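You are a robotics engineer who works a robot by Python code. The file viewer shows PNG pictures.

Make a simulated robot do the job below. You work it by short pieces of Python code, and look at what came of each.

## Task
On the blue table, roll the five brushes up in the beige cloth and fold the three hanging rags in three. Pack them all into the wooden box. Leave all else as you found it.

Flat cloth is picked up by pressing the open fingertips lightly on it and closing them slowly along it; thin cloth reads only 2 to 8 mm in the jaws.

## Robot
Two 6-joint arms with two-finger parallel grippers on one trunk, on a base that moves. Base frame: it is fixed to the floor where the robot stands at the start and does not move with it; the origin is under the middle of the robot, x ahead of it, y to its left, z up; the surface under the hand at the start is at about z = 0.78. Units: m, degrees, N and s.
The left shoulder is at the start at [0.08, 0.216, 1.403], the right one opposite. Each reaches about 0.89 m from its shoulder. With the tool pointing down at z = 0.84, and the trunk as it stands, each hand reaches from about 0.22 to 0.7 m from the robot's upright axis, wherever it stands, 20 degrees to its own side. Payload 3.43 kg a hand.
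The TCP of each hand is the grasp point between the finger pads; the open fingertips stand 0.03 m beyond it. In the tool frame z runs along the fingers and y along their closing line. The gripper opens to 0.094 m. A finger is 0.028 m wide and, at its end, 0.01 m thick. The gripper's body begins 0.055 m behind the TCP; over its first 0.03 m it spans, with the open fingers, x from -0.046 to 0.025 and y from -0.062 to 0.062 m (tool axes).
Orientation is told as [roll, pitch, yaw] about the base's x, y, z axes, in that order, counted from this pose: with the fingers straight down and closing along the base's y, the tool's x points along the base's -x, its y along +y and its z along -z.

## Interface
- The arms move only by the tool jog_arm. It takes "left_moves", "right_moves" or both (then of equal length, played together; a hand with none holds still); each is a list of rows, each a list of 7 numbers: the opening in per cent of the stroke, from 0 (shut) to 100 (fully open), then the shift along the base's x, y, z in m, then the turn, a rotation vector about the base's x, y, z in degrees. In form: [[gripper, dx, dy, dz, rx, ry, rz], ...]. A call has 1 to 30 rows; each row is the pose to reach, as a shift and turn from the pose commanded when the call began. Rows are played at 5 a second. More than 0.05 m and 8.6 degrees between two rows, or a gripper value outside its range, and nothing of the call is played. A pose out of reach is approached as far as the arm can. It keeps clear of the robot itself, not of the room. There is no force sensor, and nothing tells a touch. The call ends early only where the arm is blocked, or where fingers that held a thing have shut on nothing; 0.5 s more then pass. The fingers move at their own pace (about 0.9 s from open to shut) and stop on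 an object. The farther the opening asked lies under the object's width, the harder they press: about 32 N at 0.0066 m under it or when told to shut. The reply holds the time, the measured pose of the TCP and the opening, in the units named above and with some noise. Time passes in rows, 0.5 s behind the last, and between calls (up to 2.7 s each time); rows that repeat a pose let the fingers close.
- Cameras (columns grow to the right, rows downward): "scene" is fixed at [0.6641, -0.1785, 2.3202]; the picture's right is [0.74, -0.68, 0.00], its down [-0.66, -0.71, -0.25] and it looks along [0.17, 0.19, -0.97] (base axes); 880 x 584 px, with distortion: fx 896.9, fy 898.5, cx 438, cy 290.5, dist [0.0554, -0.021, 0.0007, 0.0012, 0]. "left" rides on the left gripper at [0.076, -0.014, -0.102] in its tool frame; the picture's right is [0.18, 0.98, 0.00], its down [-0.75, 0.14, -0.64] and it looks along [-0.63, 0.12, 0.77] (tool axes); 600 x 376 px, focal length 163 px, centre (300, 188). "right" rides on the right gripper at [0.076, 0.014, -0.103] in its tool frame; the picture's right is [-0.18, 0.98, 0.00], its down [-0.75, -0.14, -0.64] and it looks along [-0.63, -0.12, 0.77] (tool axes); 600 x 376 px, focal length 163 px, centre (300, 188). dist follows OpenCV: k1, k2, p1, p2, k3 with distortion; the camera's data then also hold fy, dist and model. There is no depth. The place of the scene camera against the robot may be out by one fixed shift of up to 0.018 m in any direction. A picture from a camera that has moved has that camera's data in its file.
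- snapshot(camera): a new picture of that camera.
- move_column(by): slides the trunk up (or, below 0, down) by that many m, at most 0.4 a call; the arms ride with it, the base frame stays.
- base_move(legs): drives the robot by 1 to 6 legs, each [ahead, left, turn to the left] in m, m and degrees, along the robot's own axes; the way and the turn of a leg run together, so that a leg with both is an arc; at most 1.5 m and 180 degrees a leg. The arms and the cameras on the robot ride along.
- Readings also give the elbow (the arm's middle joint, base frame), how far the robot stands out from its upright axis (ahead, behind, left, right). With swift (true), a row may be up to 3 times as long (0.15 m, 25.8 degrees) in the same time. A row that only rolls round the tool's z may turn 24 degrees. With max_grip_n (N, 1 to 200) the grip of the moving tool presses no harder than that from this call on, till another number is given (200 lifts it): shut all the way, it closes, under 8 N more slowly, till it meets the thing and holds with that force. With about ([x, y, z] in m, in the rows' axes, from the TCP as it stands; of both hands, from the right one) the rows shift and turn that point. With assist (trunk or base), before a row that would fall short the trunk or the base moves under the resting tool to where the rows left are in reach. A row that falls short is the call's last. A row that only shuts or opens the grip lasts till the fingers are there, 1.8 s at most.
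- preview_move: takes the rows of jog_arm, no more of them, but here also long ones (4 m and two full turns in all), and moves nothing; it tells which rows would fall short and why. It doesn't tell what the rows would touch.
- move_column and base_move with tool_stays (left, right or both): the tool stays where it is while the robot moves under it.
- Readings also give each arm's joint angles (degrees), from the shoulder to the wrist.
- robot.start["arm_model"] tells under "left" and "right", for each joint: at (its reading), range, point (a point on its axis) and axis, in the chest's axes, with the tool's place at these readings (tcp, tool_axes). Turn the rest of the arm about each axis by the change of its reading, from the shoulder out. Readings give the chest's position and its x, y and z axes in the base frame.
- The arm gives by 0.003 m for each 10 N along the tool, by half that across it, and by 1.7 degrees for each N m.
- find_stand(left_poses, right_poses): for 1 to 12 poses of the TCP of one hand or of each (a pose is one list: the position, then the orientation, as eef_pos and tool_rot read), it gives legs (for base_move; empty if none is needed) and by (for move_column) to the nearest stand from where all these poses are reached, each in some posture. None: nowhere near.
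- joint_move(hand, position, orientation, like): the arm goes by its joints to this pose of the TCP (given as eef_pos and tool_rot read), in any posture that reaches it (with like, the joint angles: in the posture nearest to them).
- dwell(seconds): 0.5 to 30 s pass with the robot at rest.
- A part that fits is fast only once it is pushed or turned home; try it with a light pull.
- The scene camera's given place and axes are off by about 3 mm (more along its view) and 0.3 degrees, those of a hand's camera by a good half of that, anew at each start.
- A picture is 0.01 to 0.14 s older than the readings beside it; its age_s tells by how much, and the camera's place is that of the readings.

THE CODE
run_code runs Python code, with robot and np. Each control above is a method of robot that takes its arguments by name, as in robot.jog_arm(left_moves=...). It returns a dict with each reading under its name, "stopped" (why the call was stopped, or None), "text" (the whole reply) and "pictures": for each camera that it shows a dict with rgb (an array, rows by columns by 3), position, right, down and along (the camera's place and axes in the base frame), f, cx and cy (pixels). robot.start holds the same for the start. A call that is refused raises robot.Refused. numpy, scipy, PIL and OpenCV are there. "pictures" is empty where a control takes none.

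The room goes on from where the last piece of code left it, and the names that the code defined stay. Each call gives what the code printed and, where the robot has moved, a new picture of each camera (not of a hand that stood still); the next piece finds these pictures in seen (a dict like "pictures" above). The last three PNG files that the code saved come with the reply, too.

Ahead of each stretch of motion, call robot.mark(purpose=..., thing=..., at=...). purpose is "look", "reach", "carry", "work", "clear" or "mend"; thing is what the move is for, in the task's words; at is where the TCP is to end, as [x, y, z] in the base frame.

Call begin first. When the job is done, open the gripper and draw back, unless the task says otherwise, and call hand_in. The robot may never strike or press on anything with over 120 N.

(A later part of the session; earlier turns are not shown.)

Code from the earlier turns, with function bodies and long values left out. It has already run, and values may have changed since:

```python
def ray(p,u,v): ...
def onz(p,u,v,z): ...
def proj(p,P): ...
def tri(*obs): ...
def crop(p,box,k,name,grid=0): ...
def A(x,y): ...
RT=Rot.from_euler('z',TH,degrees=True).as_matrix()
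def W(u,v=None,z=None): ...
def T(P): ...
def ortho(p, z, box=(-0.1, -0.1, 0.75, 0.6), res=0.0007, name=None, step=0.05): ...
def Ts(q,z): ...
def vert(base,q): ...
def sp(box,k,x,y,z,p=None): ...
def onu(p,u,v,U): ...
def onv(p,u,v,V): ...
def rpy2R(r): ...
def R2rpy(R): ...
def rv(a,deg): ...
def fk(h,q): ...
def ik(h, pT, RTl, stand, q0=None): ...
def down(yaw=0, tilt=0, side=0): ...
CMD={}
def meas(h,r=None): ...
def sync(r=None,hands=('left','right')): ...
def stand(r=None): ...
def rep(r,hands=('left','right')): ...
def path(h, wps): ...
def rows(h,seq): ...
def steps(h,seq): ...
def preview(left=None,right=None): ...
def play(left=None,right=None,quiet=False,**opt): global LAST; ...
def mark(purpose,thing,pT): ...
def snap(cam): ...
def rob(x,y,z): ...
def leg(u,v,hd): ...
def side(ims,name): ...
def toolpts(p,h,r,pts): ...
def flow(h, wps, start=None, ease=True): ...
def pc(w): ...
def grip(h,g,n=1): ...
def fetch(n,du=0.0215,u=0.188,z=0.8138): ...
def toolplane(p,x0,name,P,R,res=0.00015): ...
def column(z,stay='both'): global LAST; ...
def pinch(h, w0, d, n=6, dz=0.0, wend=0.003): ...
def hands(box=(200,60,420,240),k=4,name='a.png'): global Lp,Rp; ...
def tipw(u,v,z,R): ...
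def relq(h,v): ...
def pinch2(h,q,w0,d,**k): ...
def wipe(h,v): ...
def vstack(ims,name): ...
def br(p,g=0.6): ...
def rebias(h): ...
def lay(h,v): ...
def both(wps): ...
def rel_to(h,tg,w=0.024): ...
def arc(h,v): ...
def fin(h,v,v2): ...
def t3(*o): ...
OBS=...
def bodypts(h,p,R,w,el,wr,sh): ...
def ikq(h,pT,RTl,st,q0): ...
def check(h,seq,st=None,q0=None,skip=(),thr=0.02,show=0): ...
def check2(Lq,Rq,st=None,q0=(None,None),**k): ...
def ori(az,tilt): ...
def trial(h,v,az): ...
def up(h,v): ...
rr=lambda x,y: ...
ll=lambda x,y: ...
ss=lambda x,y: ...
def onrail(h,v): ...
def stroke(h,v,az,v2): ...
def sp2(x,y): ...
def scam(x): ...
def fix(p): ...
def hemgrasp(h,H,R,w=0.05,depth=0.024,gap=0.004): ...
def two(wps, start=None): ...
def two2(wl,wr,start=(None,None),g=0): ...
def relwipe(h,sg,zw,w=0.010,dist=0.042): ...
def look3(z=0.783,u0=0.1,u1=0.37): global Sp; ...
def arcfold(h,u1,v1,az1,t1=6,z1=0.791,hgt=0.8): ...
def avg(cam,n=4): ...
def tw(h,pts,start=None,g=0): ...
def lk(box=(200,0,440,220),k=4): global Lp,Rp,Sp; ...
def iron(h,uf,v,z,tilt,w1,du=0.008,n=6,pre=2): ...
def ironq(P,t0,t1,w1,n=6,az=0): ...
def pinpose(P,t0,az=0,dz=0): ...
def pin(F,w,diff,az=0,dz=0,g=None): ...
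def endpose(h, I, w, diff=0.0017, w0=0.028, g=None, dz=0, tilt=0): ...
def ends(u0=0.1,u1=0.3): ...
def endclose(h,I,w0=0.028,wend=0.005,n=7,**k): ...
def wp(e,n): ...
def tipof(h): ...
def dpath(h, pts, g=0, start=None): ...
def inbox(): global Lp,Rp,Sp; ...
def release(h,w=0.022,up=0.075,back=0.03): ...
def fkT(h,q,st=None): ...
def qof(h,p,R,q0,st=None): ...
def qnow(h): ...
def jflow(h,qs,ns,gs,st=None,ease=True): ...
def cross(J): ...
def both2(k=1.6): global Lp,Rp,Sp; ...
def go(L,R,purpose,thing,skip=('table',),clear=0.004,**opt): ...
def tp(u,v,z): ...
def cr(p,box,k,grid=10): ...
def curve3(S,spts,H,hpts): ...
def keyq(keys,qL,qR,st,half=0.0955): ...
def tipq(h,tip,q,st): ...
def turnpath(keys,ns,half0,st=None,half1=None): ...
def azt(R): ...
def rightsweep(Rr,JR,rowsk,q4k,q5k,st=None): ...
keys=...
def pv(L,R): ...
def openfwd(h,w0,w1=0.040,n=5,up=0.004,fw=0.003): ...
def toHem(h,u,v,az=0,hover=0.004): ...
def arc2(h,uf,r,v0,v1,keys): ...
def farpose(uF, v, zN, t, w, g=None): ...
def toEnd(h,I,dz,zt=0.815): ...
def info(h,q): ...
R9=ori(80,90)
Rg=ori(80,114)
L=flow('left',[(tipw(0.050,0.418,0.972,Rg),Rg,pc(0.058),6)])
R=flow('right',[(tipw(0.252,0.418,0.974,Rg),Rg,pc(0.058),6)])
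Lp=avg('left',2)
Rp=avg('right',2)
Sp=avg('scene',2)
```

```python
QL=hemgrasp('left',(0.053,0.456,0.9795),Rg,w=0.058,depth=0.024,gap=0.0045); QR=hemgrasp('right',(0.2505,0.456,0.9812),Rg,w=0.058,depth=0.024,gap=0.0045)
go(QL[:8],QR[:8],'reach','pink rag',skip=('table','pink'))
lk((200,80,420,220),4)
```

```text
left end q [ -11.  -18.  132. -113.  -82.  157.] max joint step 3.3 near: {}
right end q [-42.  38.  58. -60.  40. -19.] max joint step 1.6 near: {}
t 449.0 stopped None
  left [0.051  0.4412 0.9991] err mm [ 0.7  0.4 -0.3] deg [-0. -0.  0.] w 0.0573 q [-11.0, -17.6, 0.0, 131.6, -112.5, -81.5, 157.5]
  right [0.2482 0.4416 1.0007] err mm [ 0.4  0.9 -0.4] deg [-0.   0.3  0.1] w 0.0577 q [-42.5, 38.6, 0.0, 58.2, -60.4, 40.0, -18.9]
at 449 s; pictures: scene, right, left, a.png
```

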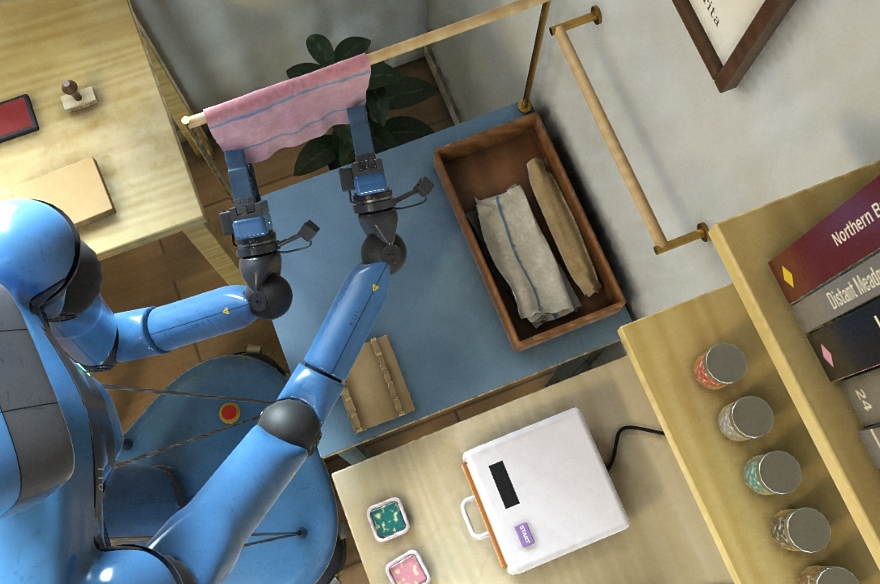

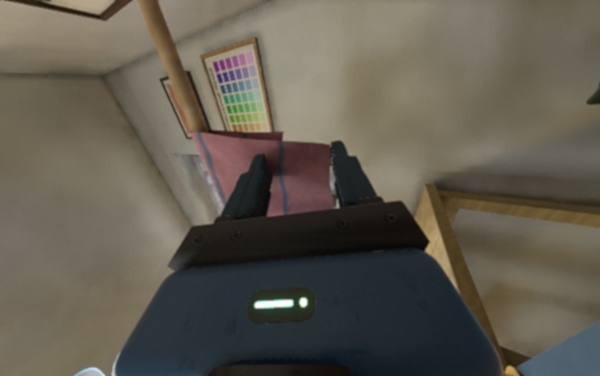

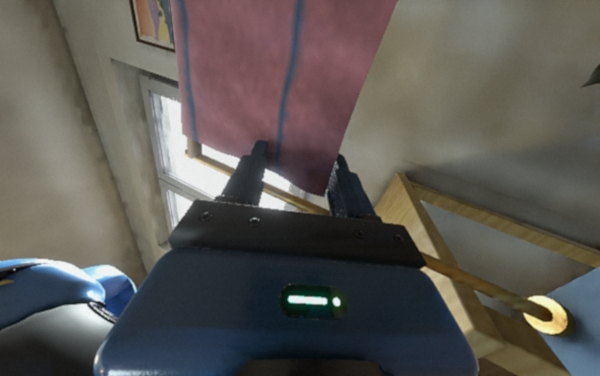

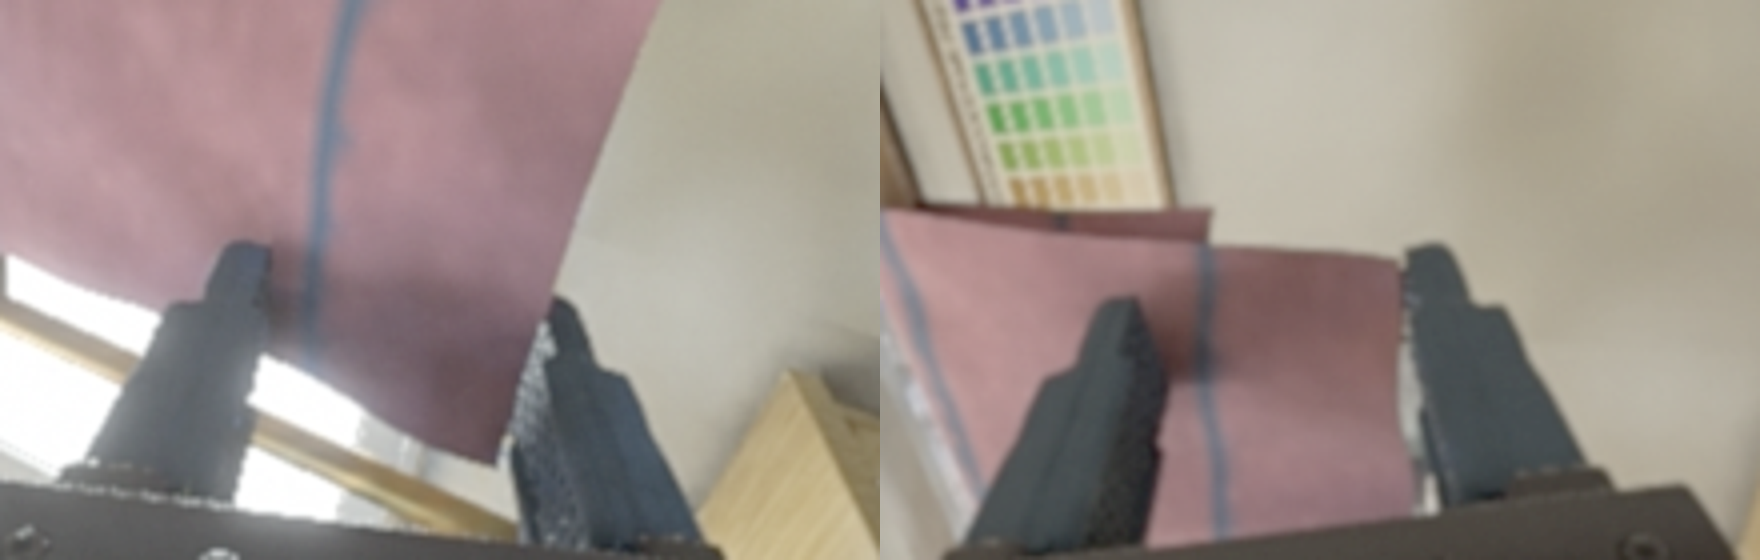

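```python
print(proj(Rp,W(np.array([[0.268,0.4605,0.9806]]))), proj(Lp,W(np.array([[0.0348,0.4547,0.9783]]))))
side([cr(br(Lp),(300,140,360,210),11,5),cr(br(Rp),(300,125,360,195),11,5),cr(br(Sp),(330,85,390,155),11,5)],'a.png')
for h,p_,px in (('right',Rp,(330,145)),('left',Lp,(323.5,196))):
    P,Rm=meas(h); o,d=ray(p_,*px); o=Rm.T@(T(o)-P); d=Rm.T@(d@RT)
    for x in (-0.018,-0.014,0.014,0.018,0.02):
        print(h,x,(o+d*(x-o[0])/d[0]).round(4))
```

```text
[[331.0267 148.261 ]] [[323.9595 199.8068]]
right -0.018 [-0.018   0.0345  0.0865]
right -0.014 [-0.014   0.0337  0.0785]
right 0.014 [0.014  0.0277 0.0224]
right 0.018 [0.018  0.0269 0.0143]
right 0.02 [0.02   0.0264 0.0103]
left -0.018 [-0.018   0.0233  0.0057]
left -0.014 [-0.014   0.0216  0.0011]
left 0.014 [ 0.014  0.01  -0.031]
left 0.018 [ 0.018   0.0083 -0.0356]
left 0.02 [ 0.02    0.0075 -0.0378]
at 449 s; pictures: a.png
```

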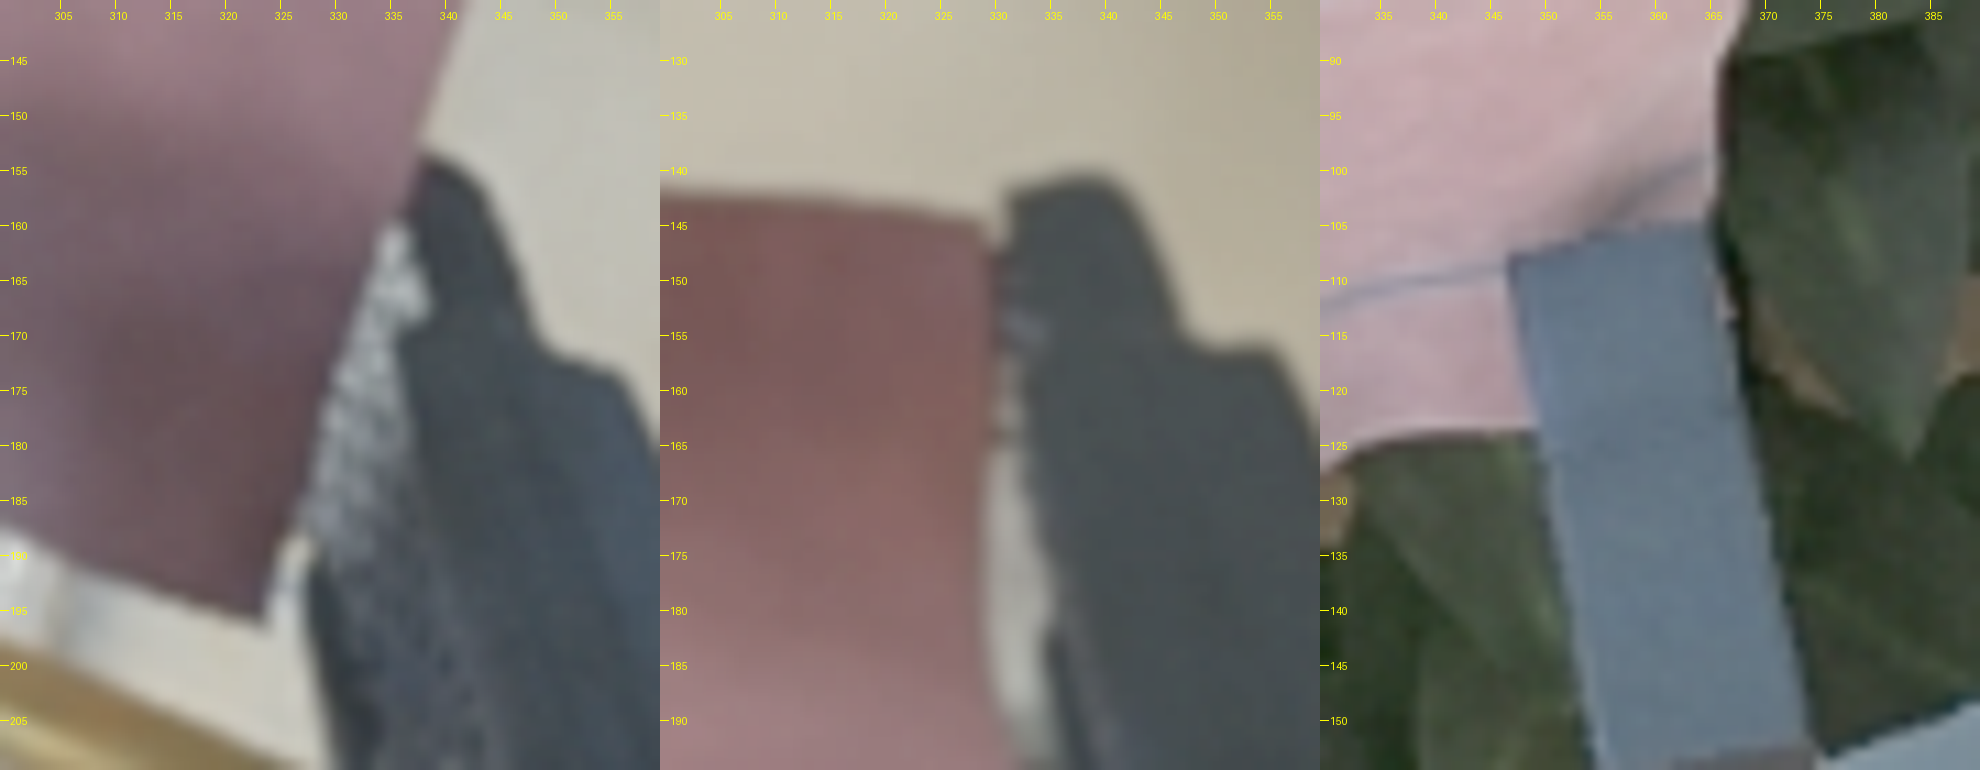

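```python
go(QL[8:],QR[8:],'reach','pink rag',skip=('table','pink'),max_grip_n=15)
lk((200,80,420,220),4)
```

```text
left end q [ -11.  -18.  132. -113.  -82.  157.] max joint step 0.1 near: {}
right end q [-42.  38.  58. -60.  40. -19.] max joint step 0.2 near: {}
t 455.3 stopped None
  left [0.0506 0.4408 0.9986] err mm [ 0.3  0.  -0.8] deg [-0.1  0.1  0. ] w 0.0059 q [-11.1, -17.7, 0.0, 131.6, -112.5, -81.6, 157.4]
  right [0.248 0.441 1.   ] err mm [ 0.2  0.2 -1.1] deg [-0.1  0.3  0. ] w 0.002 q [-42.5, 38.4, 0.0, 58.4, -60.6, 39.9, -18.6]
at 456 s; pictures: scene, right, left, a.png
```

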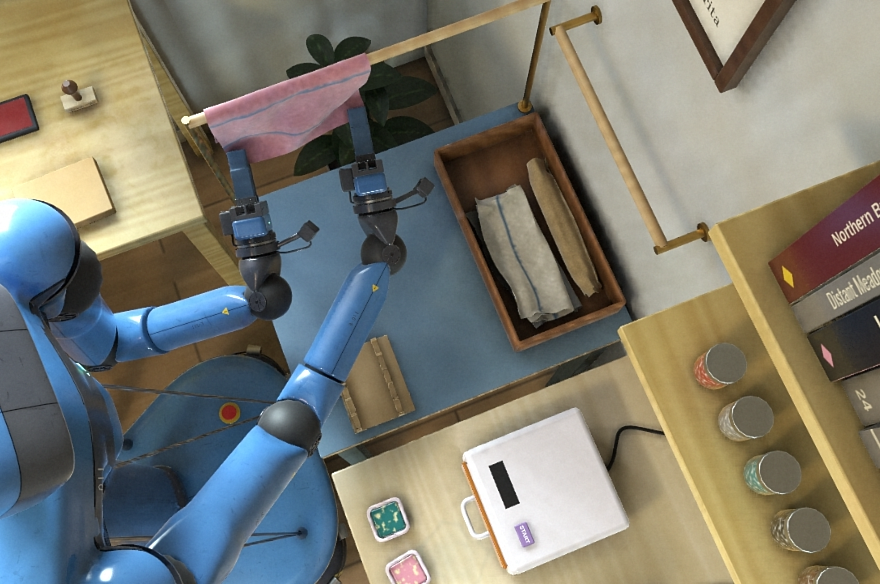

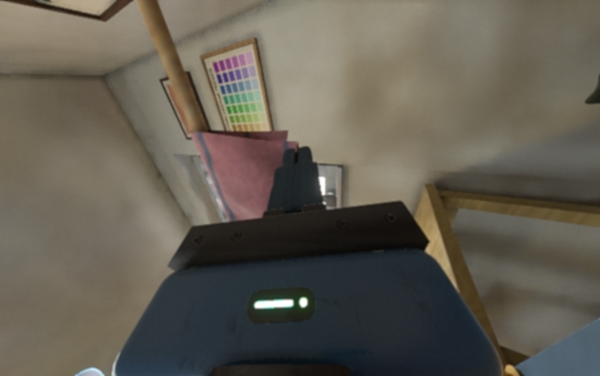

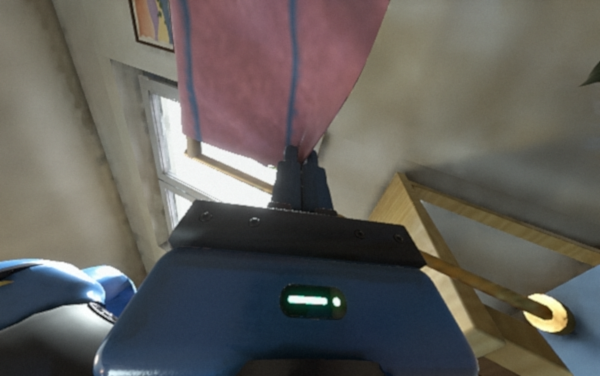

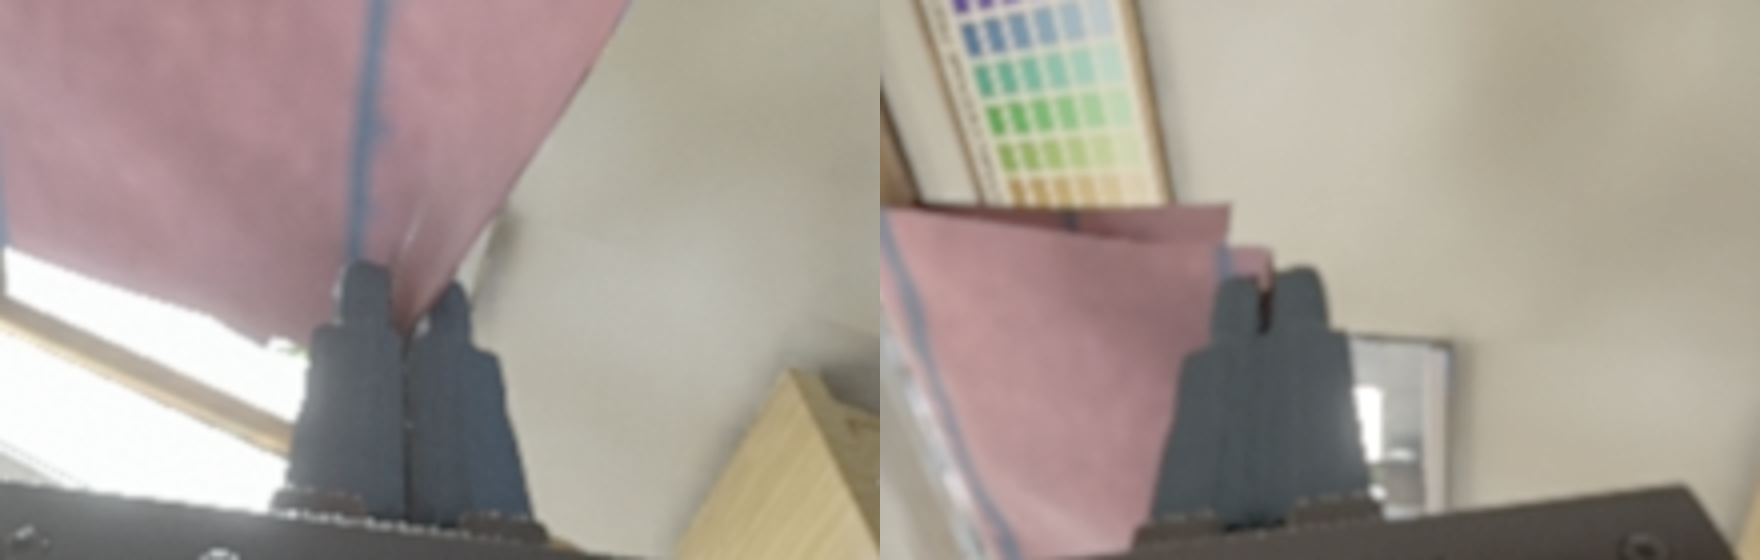

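```python
RLb,RRb=ori(77,104),ori(78,113)
L=flow('left',[(tipw(0.056,0.425,1.018,ori(79,111)),ori(79,111),0,4),(tipw(0.059,0.352,1.045,RLb),RLb,0,5)])
R=flow('right',[(tipw(0.253,0.425,1.019,Rg),Rg,0,4),(tipw(0.256,0.352,1.045,RRb),RRb,0,5)])
go(L,R,'carry','pink rag',skip=('table','pink'),max_grip_n=15)
both2()
```

```text
left end q [ -38.   -5.  134. -117. -100.  135.] max joint step 4.0 near: {}
right end q [-33.  26.  86. -80.  42.   8.] max joint step 4.3 near: {}
t 461.5 stopped None
  left [0.052  0.3238 1.0375] err mm [-0.4  0.2 -0.2] deg [-0.2 -0.1 -0.2] w 0.0059 q [-38.4, -4.6, 0.0, 134.6, -117.2, -99.6, 134.7]
  right [0.2503 0.3248 1.0325] err mm [ 0.  -0.2 -0.8] deg [-0.2  0.   0. ] w 0.002 q [-32.9, 25.9, 0.0, 86.3, -80.0, 41.7, 8.2]
at 462 s; pictures: scene, right, left, a.png
```

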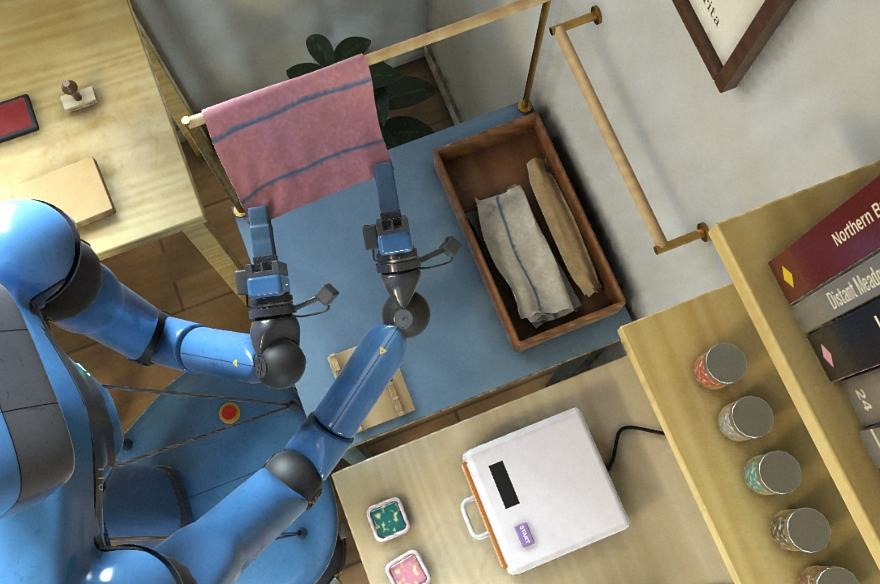

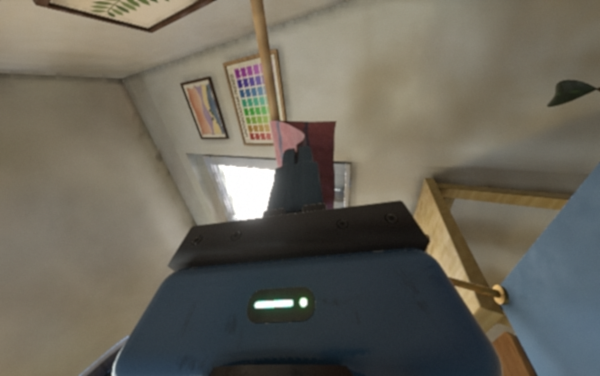

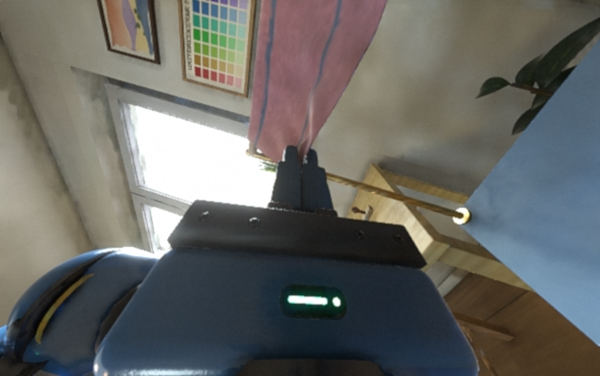

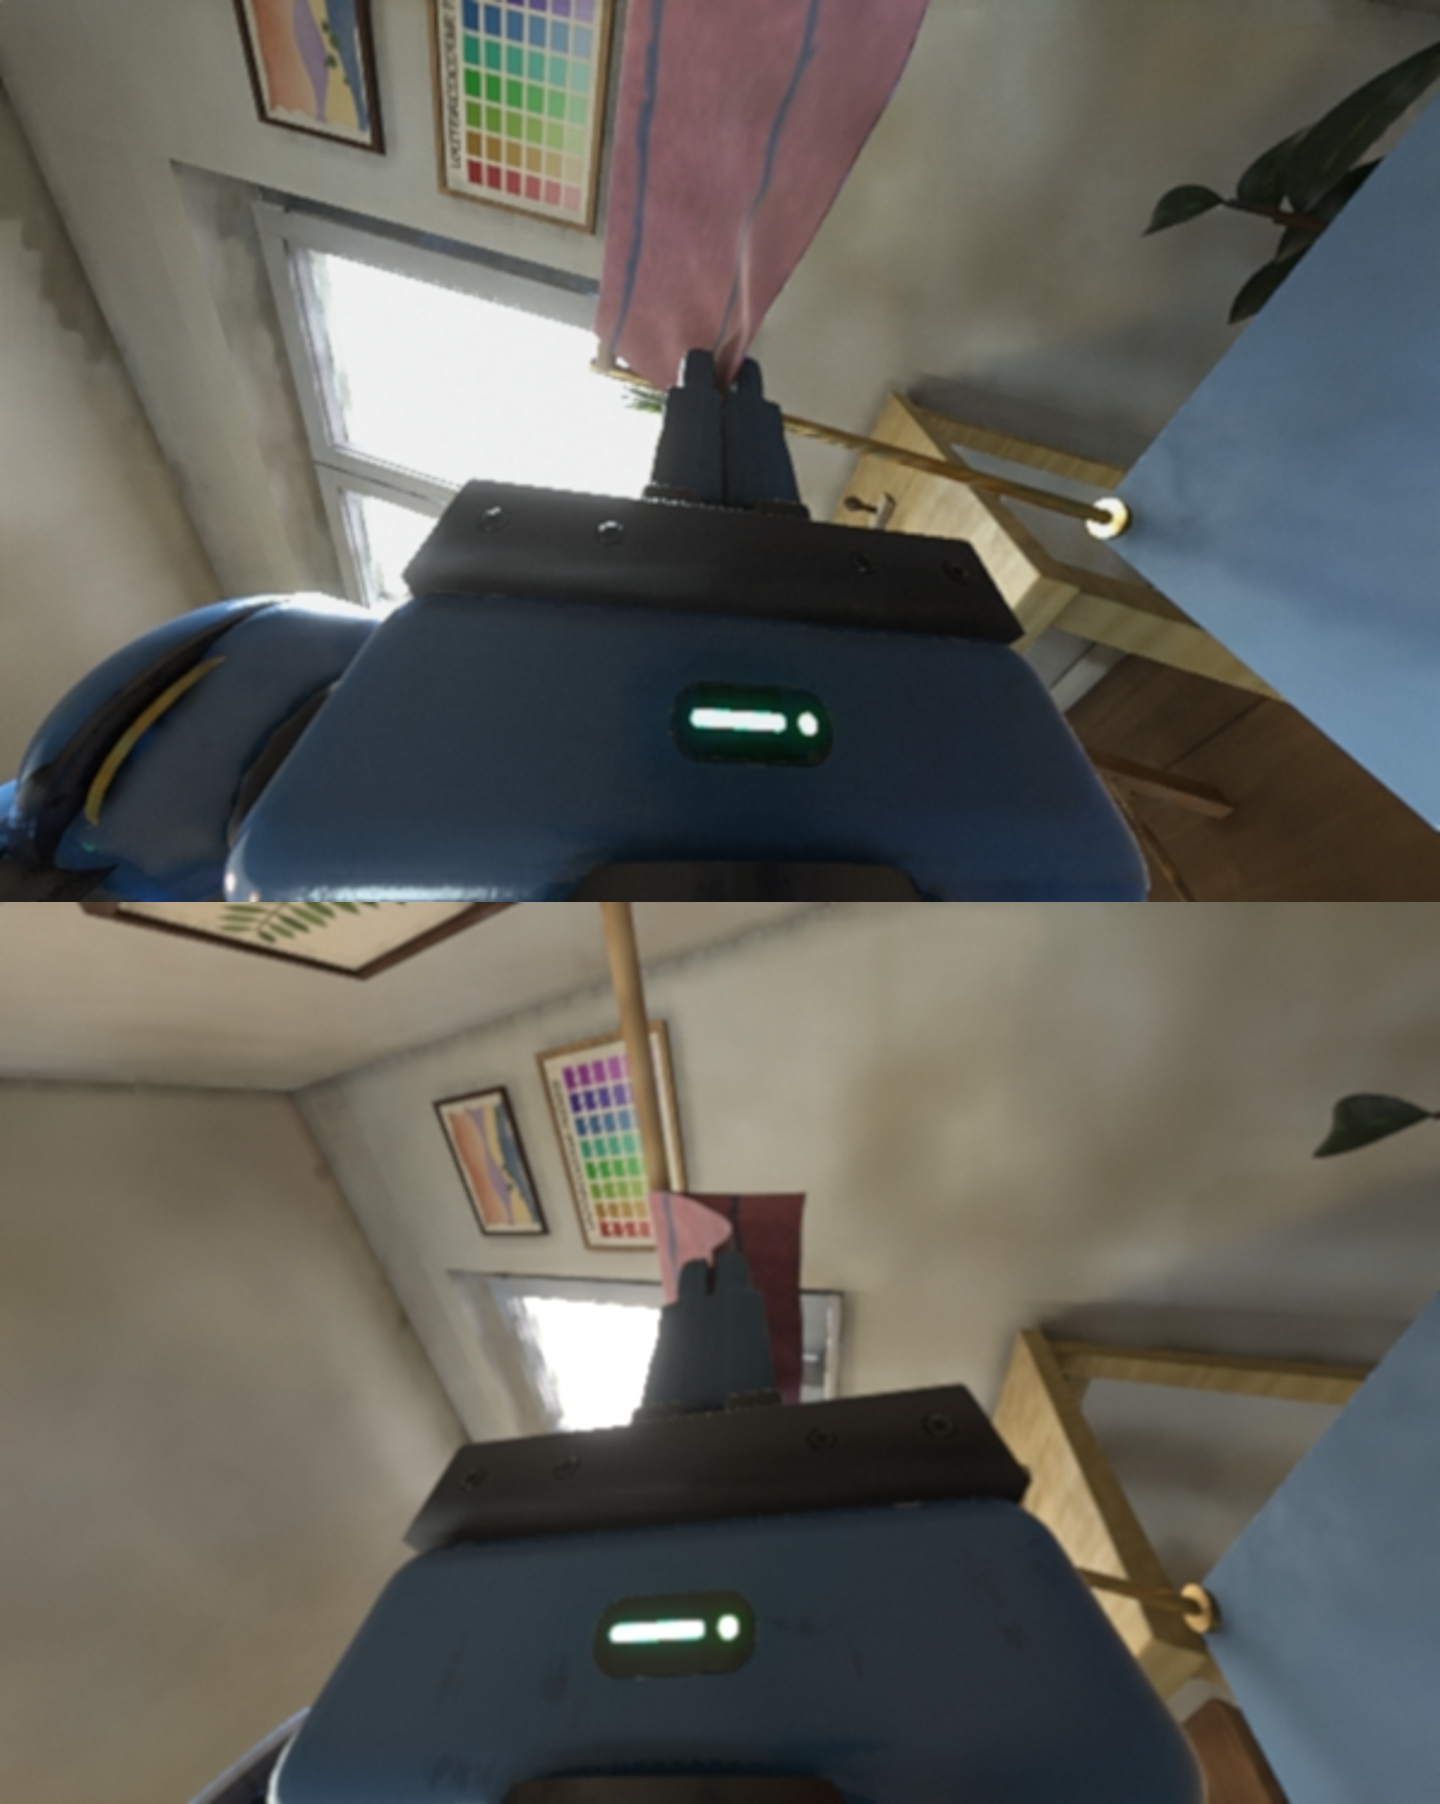

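```python
mark('carry','pink rag',CMD['right'][0]+[0,0,0.115])
column(1.292,stay=None)
OBS.pop('pink',None)
L,R0_,JL,JR0=turnpath(keys,[7,9,7,6],0.0985,half1=0.101)
best=None
for q5a in np.arange(14,36,0.5):
    R,JR=rightsweep(R0_,JR0,[6,11,15,21],[-56,-32,-4,-10],[q5a,-10,-42,-73])
    c=cross(JR); s=steps('right',R)
    sc=min(abs(c[0][1]-0.25),abs(c[0][1]-0.75))
    if len(c)==1 and sc<0.04: print(q5a,c,np.round(s,3),np.abs(np.diff(np.r_[[qnow('right')],JR],axis=0)).max(0).round(1))
print(steps('left',L),qnow('right').round(0))
```

```text
None (np.float64(-0.28836926318608147), np.float64(0.0861488133958702), np.float64(-0.21307406165874454), np.float64(1.291))
t 464.5 stopped None
  left [0.0524 0.324  1.1516] err mm [ -0.1   0.3 113.9] deg [-0.2 -0.1 -0.2] w 0.0059 q [-38.4, -4.6, 0.0, 134.7, -117.2, -99.5, 134.7]
  right [0.2506 0.325  1.1466] err mm [  0.4   0.  113.3] deg [-0.2  0.   0. ] w 0.002 q [-32.9, 26.0, 0.0, 86.3, -80.1, 41.7, 8.3]
[ -52.    8.  143. -105. -100.  118.] [-23.  15. 107. -88.  33.  16.]
[ -39.   20.  144.  -68. -100.  105.] [-20.  21. 124.   9. -57. -95.]
[  -5.   24.  142.  -15. -103.   94.] [-34.  32. 117. -23. -81. -77.]
[ 14.  23. 131.  12. -95.  84.] [-43.  35. 106. -36. -90. -65.]
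15.5 [(9, 0.23)] [0.022 5.906] [2.3 2.5 3.2 9.3 8.6 8.9]
16.0 [(9, 0.27)] [0.022 5.896] [2.3 2.4 3.2 9.3 8.6 8.9]
25.0 [(9, 0.72)] [0.022 7.053] [2.3 2.2 3.  9.3 8.5 8.8]
25.5 [(9, 0.74)] [0.022 7.185] [2.3 2.2 3.1 9.3 8.5 8.8]
26.0 [(9, 0.76)] [0.022 7.318] [2.3 2.2 3.1 9.3 8.5 8.8]
26.5 [(9, 0.77)] [0.022 7.452] [2.3 2.2 3.2 9.3 8.5 8.8]
(np.float64(0.02035912747191563), np.float64(4.593128682571681)) [-33.  26.  86. -80.  42.   8.]
at 465 s; pictures: scene, right, left
```

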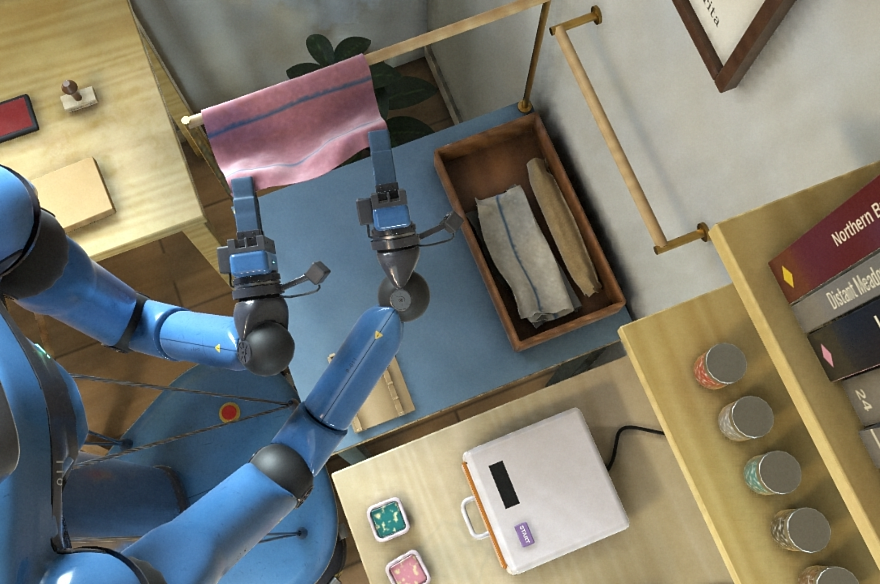

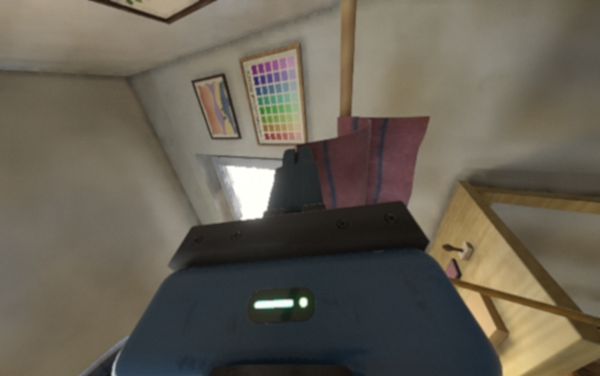

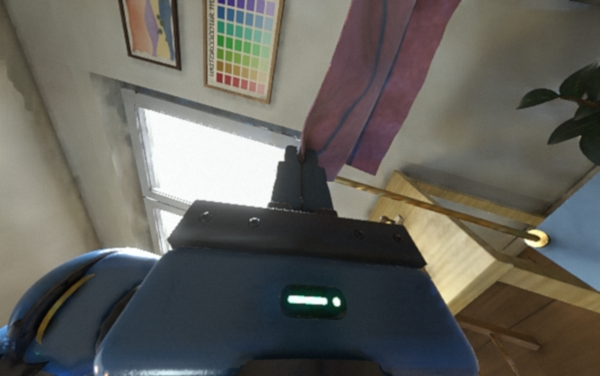

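```python
for q5a in (15.8,25.7):
    R,JR=rightsweep(R0_,JR0,[6,11,15,21],[-56,-32,-4,-10],[q5a,-10,-42,-73])
    print(cross(JR)); print(JR[6:13].round(1))
    check2(L,R,skip=('table',),thr=0.04); print(pv(L,R))
```

```text
[(9, 0.25)]
[[-31.9  11.5 106.2 -51.6  11.1 -32.9]
 [-32.   10.6 108.3 -47.1   6.4 -40. ]
 [-31.9  10.1 110.3 -42.5   1.4 -47. ]
 [-31.6   9.9 112.3 -37.5  -4.  -53.9]
 [-31.1  10.2 114.3 -32.  -10.  -61. ]
 [-30.3  10.9 116.8 -24.4 -17.4 -69.4]
 [-28.7  12.2 119.5 -15.1 -26.  -78.3]]
left end q [ 14.  23. 131.  12. -95.  84.] max joint step 8.4 near: {'rail': (0.026, 'body', 29)}
right end q [-43.  35. 107. -36. -90. -65.] max joint step 9.3 near: {}
arms apart min 0.027 row 15
every row is in reach
[(9, 0.75)]
[[-29.1  12.8 102.6 -51.6  20.7 -27.8]
 [-29.8  11.3 105.5 -47.1  13.9 -36.3]
 [-30.6  10.3 108.6 -42.5   6.1 -45. ]
 [-31.2  10.  111.6 -37.5  -2.1 -53.3]
 [-31.1  10.2 114.3 -32.  -10.  -61. ]
 [-30.4  10.9 117.  -24.4 -18.1 -69.5]
 [-28.8  12.2 119.7 -15.1 -26.6 -78.3]]
left end q [ 14.  23. 131.  12. -95.  84.] max joint step 8.4 near: {'rail': (0.026, 'body', 29)}
right end q [-43.  35. 107. -36. -90. -65.] max joint step 9.3 near: {}
arms apart min 0.027 row 15
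every row is in reach
at 465 s; pictures: scene
```

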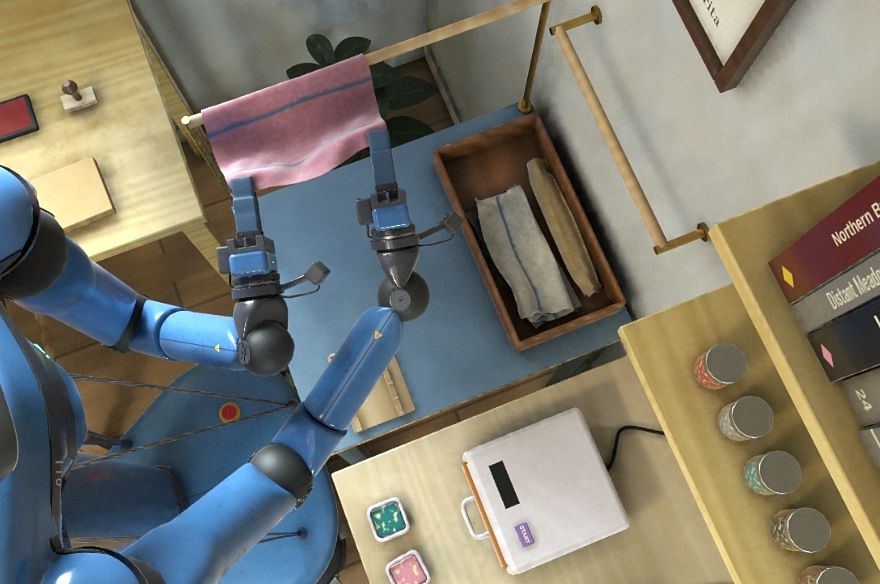

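```python
go(L,R,'carry','pink rag',max_grip_n=15)
both2()
```

```text
left end q [ 14.  23. 131.  12. -95.  84.] max joint step 8.4 near: {}
right end q [-43.  35. 107. -36. -90. -65.] max joint step 9.3 near: {}
t 471.2 stopped None
  left [0.3093 0.3865 1.1404] err mm [ 0.2 -0.4  0.4] deg [ 0.2 -0.2 -0.2] w 0.0059 q [14.2, 23.3, 0.0, 130.8, 11.9, -94.5, 83.8]
  right [0.3092 0.1849 1.1407] err mm [ 0.2 -0.1  0.7] deg [-0.  -0.2 -0.4] w 0.002 q [-43.1, 35.2, 0.0, 106.6, -36.6, -89.9, -64.8]
at 472 s; pictures: scene, right, left, a.png
```

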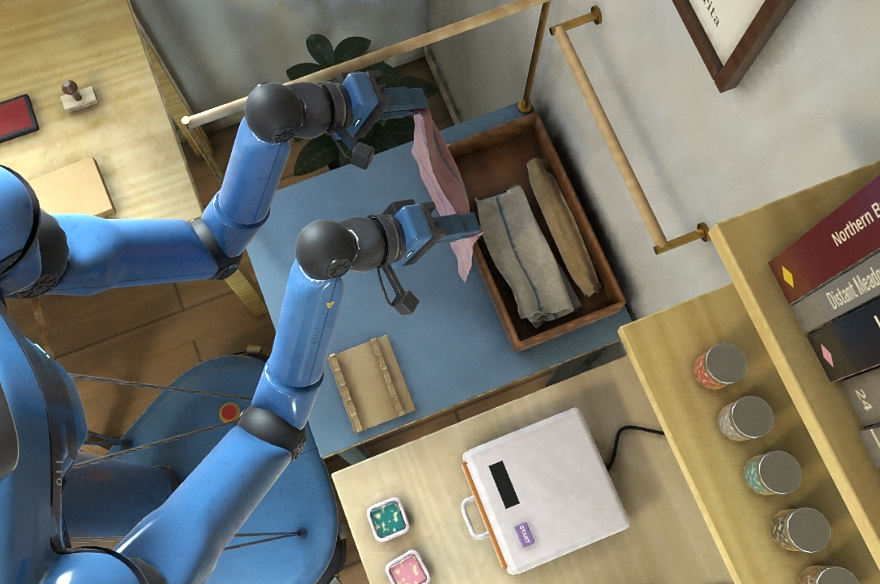

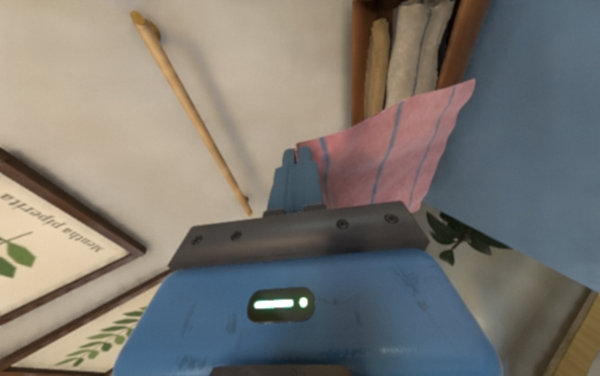

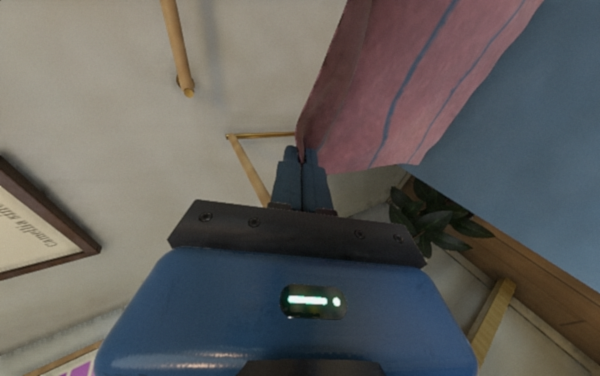

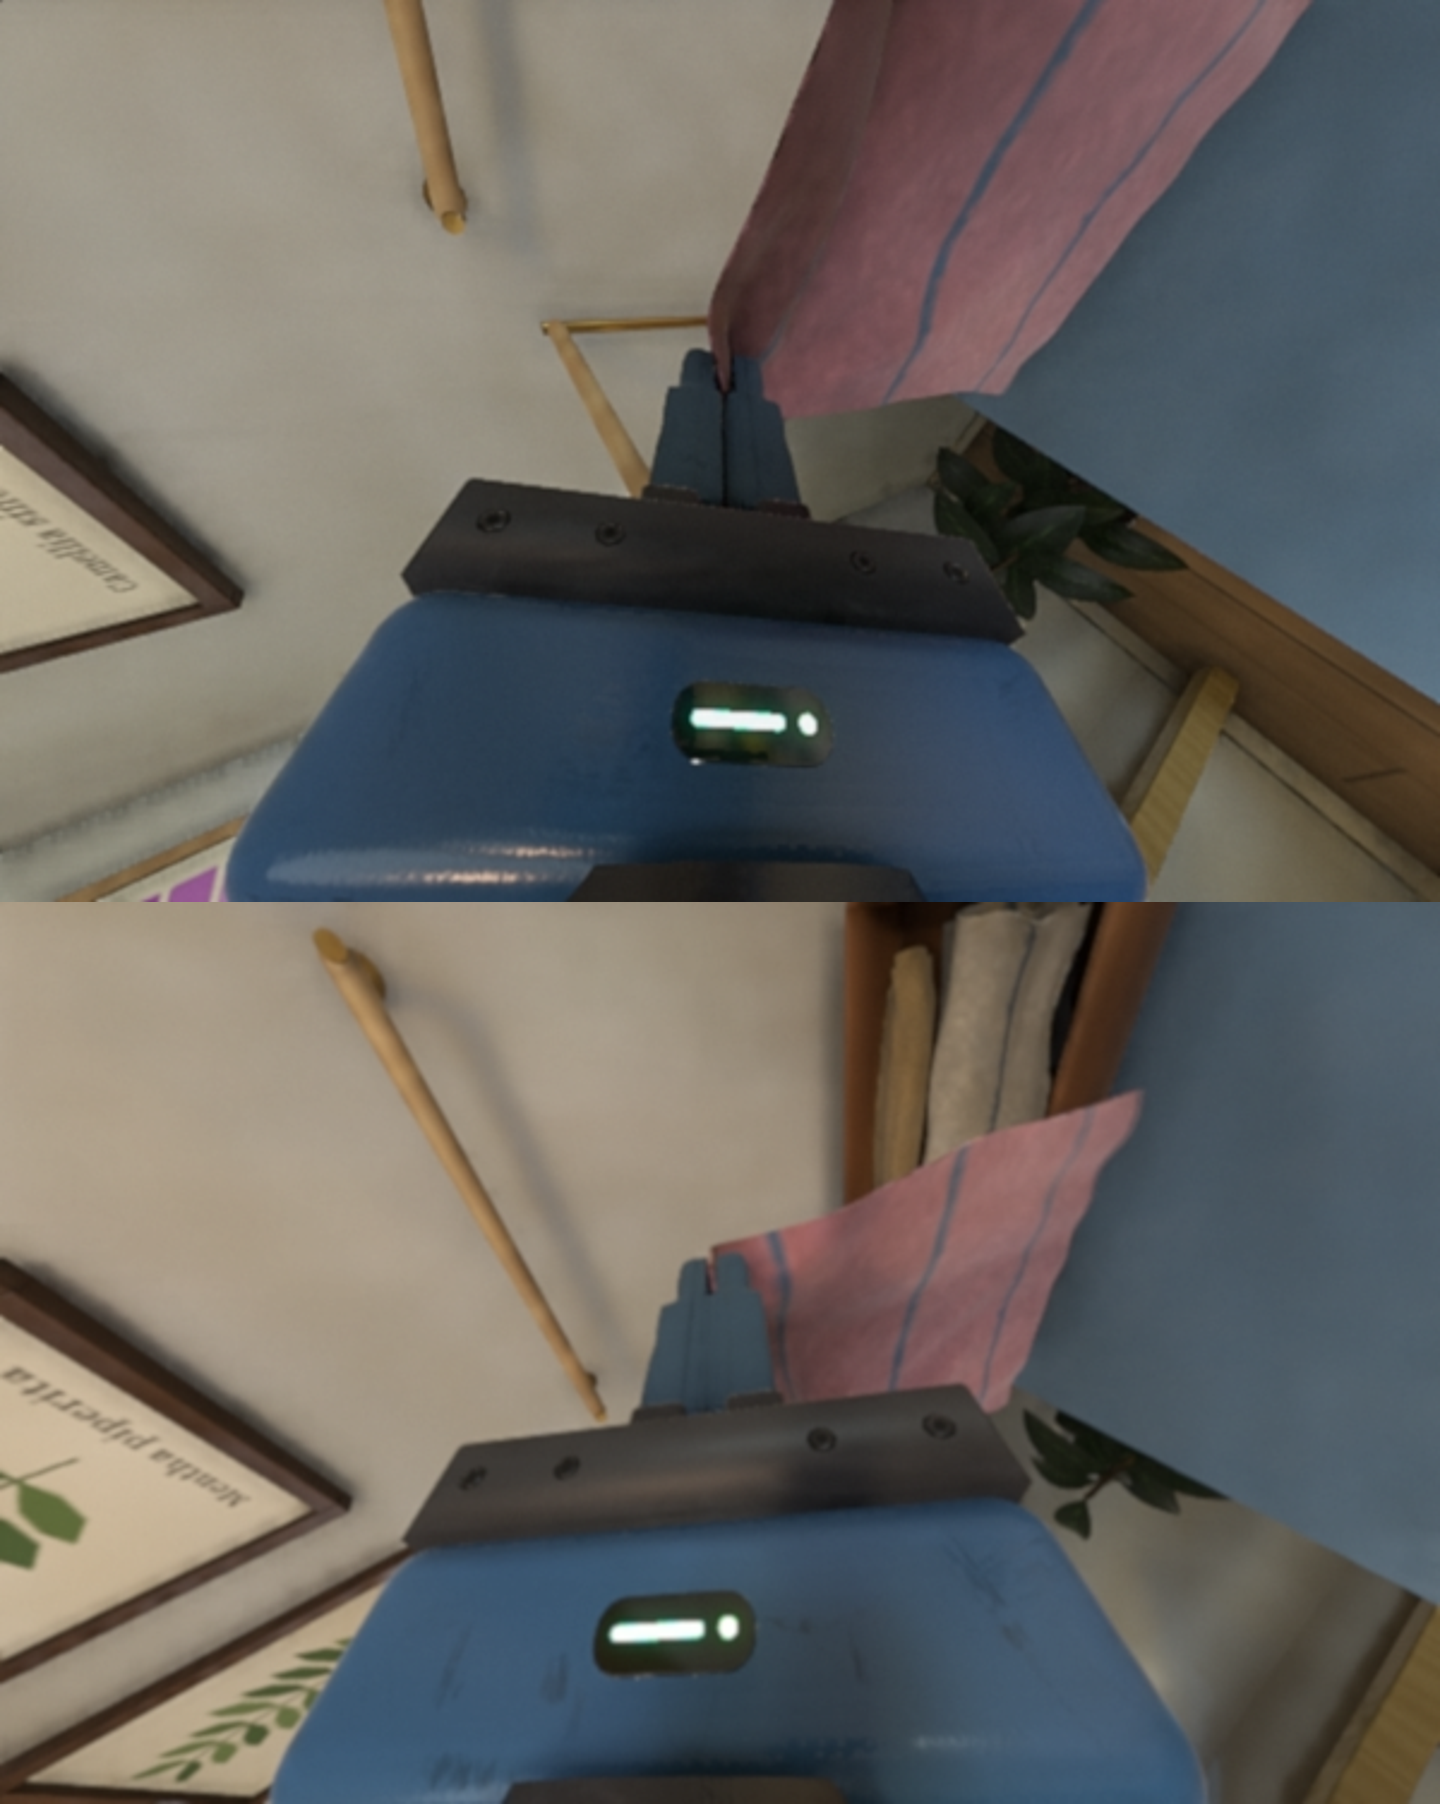

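```python
wl=[(0.333,0.396,1.085,57,3,2),(0.318,0.406,1.042,51,6,2),(0.284,0.408,1.016,45,6,2),(0.200,0.408,0.937,31,5,5),(0.120,0.407,0.866,20,4,5),(0.085,0.405,0.845,18,3,4)]
wr=[(0.333,0.192,1.085,57,0,2),(0.318,0.200,1.042,51,0,2),(0.284,0.202,1.016,45,0,2),(0.200,0.202,0.937,30,0,5),(0.120,0.200,0.866,17,0,5),(0.085,0.197,0.845,14,0,4)]
L=tw('left',wl); R=tw('right',wr)
print(steps('left',L),steps('right',R))
check2(L,R,skip=('table',),thr=0.03); print(pv(L,R))
```

```text
(np.float64(0.0227191723498861), np.float64(3.448780818012612)) (np.float64(0.022522187109152974), np.float64(3.239011323642492))
left end q [  25.  -13.  135.    7. -105.   71.] max joint step 3.0 near: {'rail': (0.009, 'body', 6), 'post1': (0.015, 'body', 20)}
right end q [ -54.   12.  108.  -12. -112.  -41.] max joint step 3.1 near: {}
arms apart min 0.049 row 4
every row is in reach
at 475 s; pictures: scene
```

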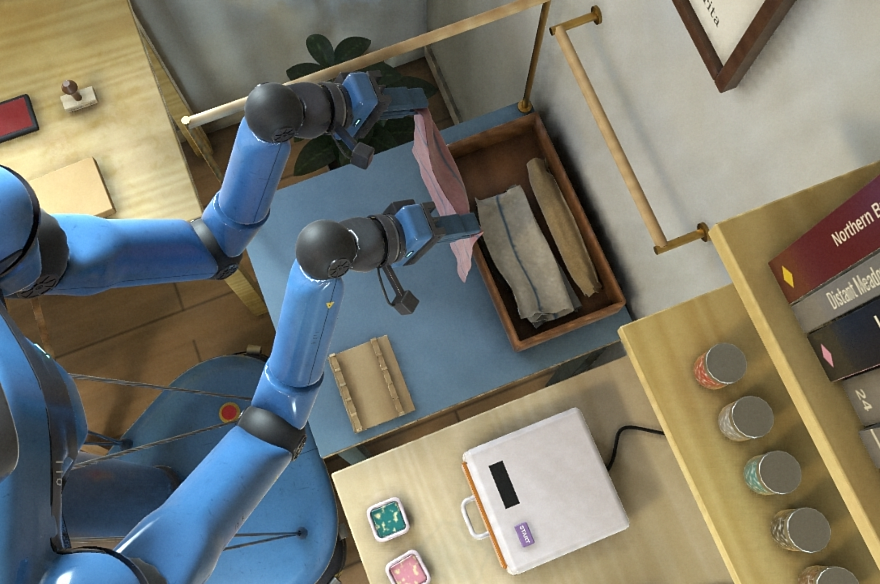

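```python
wl=[(0.333,0.395,1.085,57,4,2),(0.318,0.404,1.042,51,9,2),(0.284,0.406,1.016,45,10,2),(0.200,0.407,0.937,31,7,5),(0.120,0.407,0.866,20,4,5),(0.085,0.405,0.845,18,3,4)]
wr=[(0.333,0.191,1.085,57,0,2),(0.318,0.199,1.042,51,0,2),(0.284,0.201,1.016,45,0,2),(0.200,0.202,0.937,30,0,5),(0.120,0.200,0.866,17,0,5),(0.085,0.197,0.845,14,0,4)]
L=tw('left',wl); R=tw('right',wr)
go(L,R,'carry','pink rag',clear=0.012,max_grip_n=15)
look3(0.783,0.06,0.37)
```

```text
left end q [  25.  -13.  135.    7. -105.   71.] max joint step 3.1 near: {'rail': (0.013, 'body', 5), 'post1': (0.015, 'body', 20)}
right end q [ -54.   12.  108.  -12. -112.  -41.] max joint step 3.1 near: {}
t 479.1 stopped None
  left [0.0752 0.4038 0.8741] err mm [-0.6 -0.7  0.6] deg [ 0.3 -0.4 -0. ] w 0.0059 q [24.3, -13.5, 0.0, 135.8, 6.4, -104.9, 71.4]
  right [0.0774 0.1972 0.8751] err mm [-0.3  0.2  1. ] deg [-0.  -0.3 -0.1] w 0.002 q [-54.4, 12.0, 0.0, 108.6, -12.5, -111.6, -41.3]
at 479 s; pictures: scene, right, left, a.png, b.png
```

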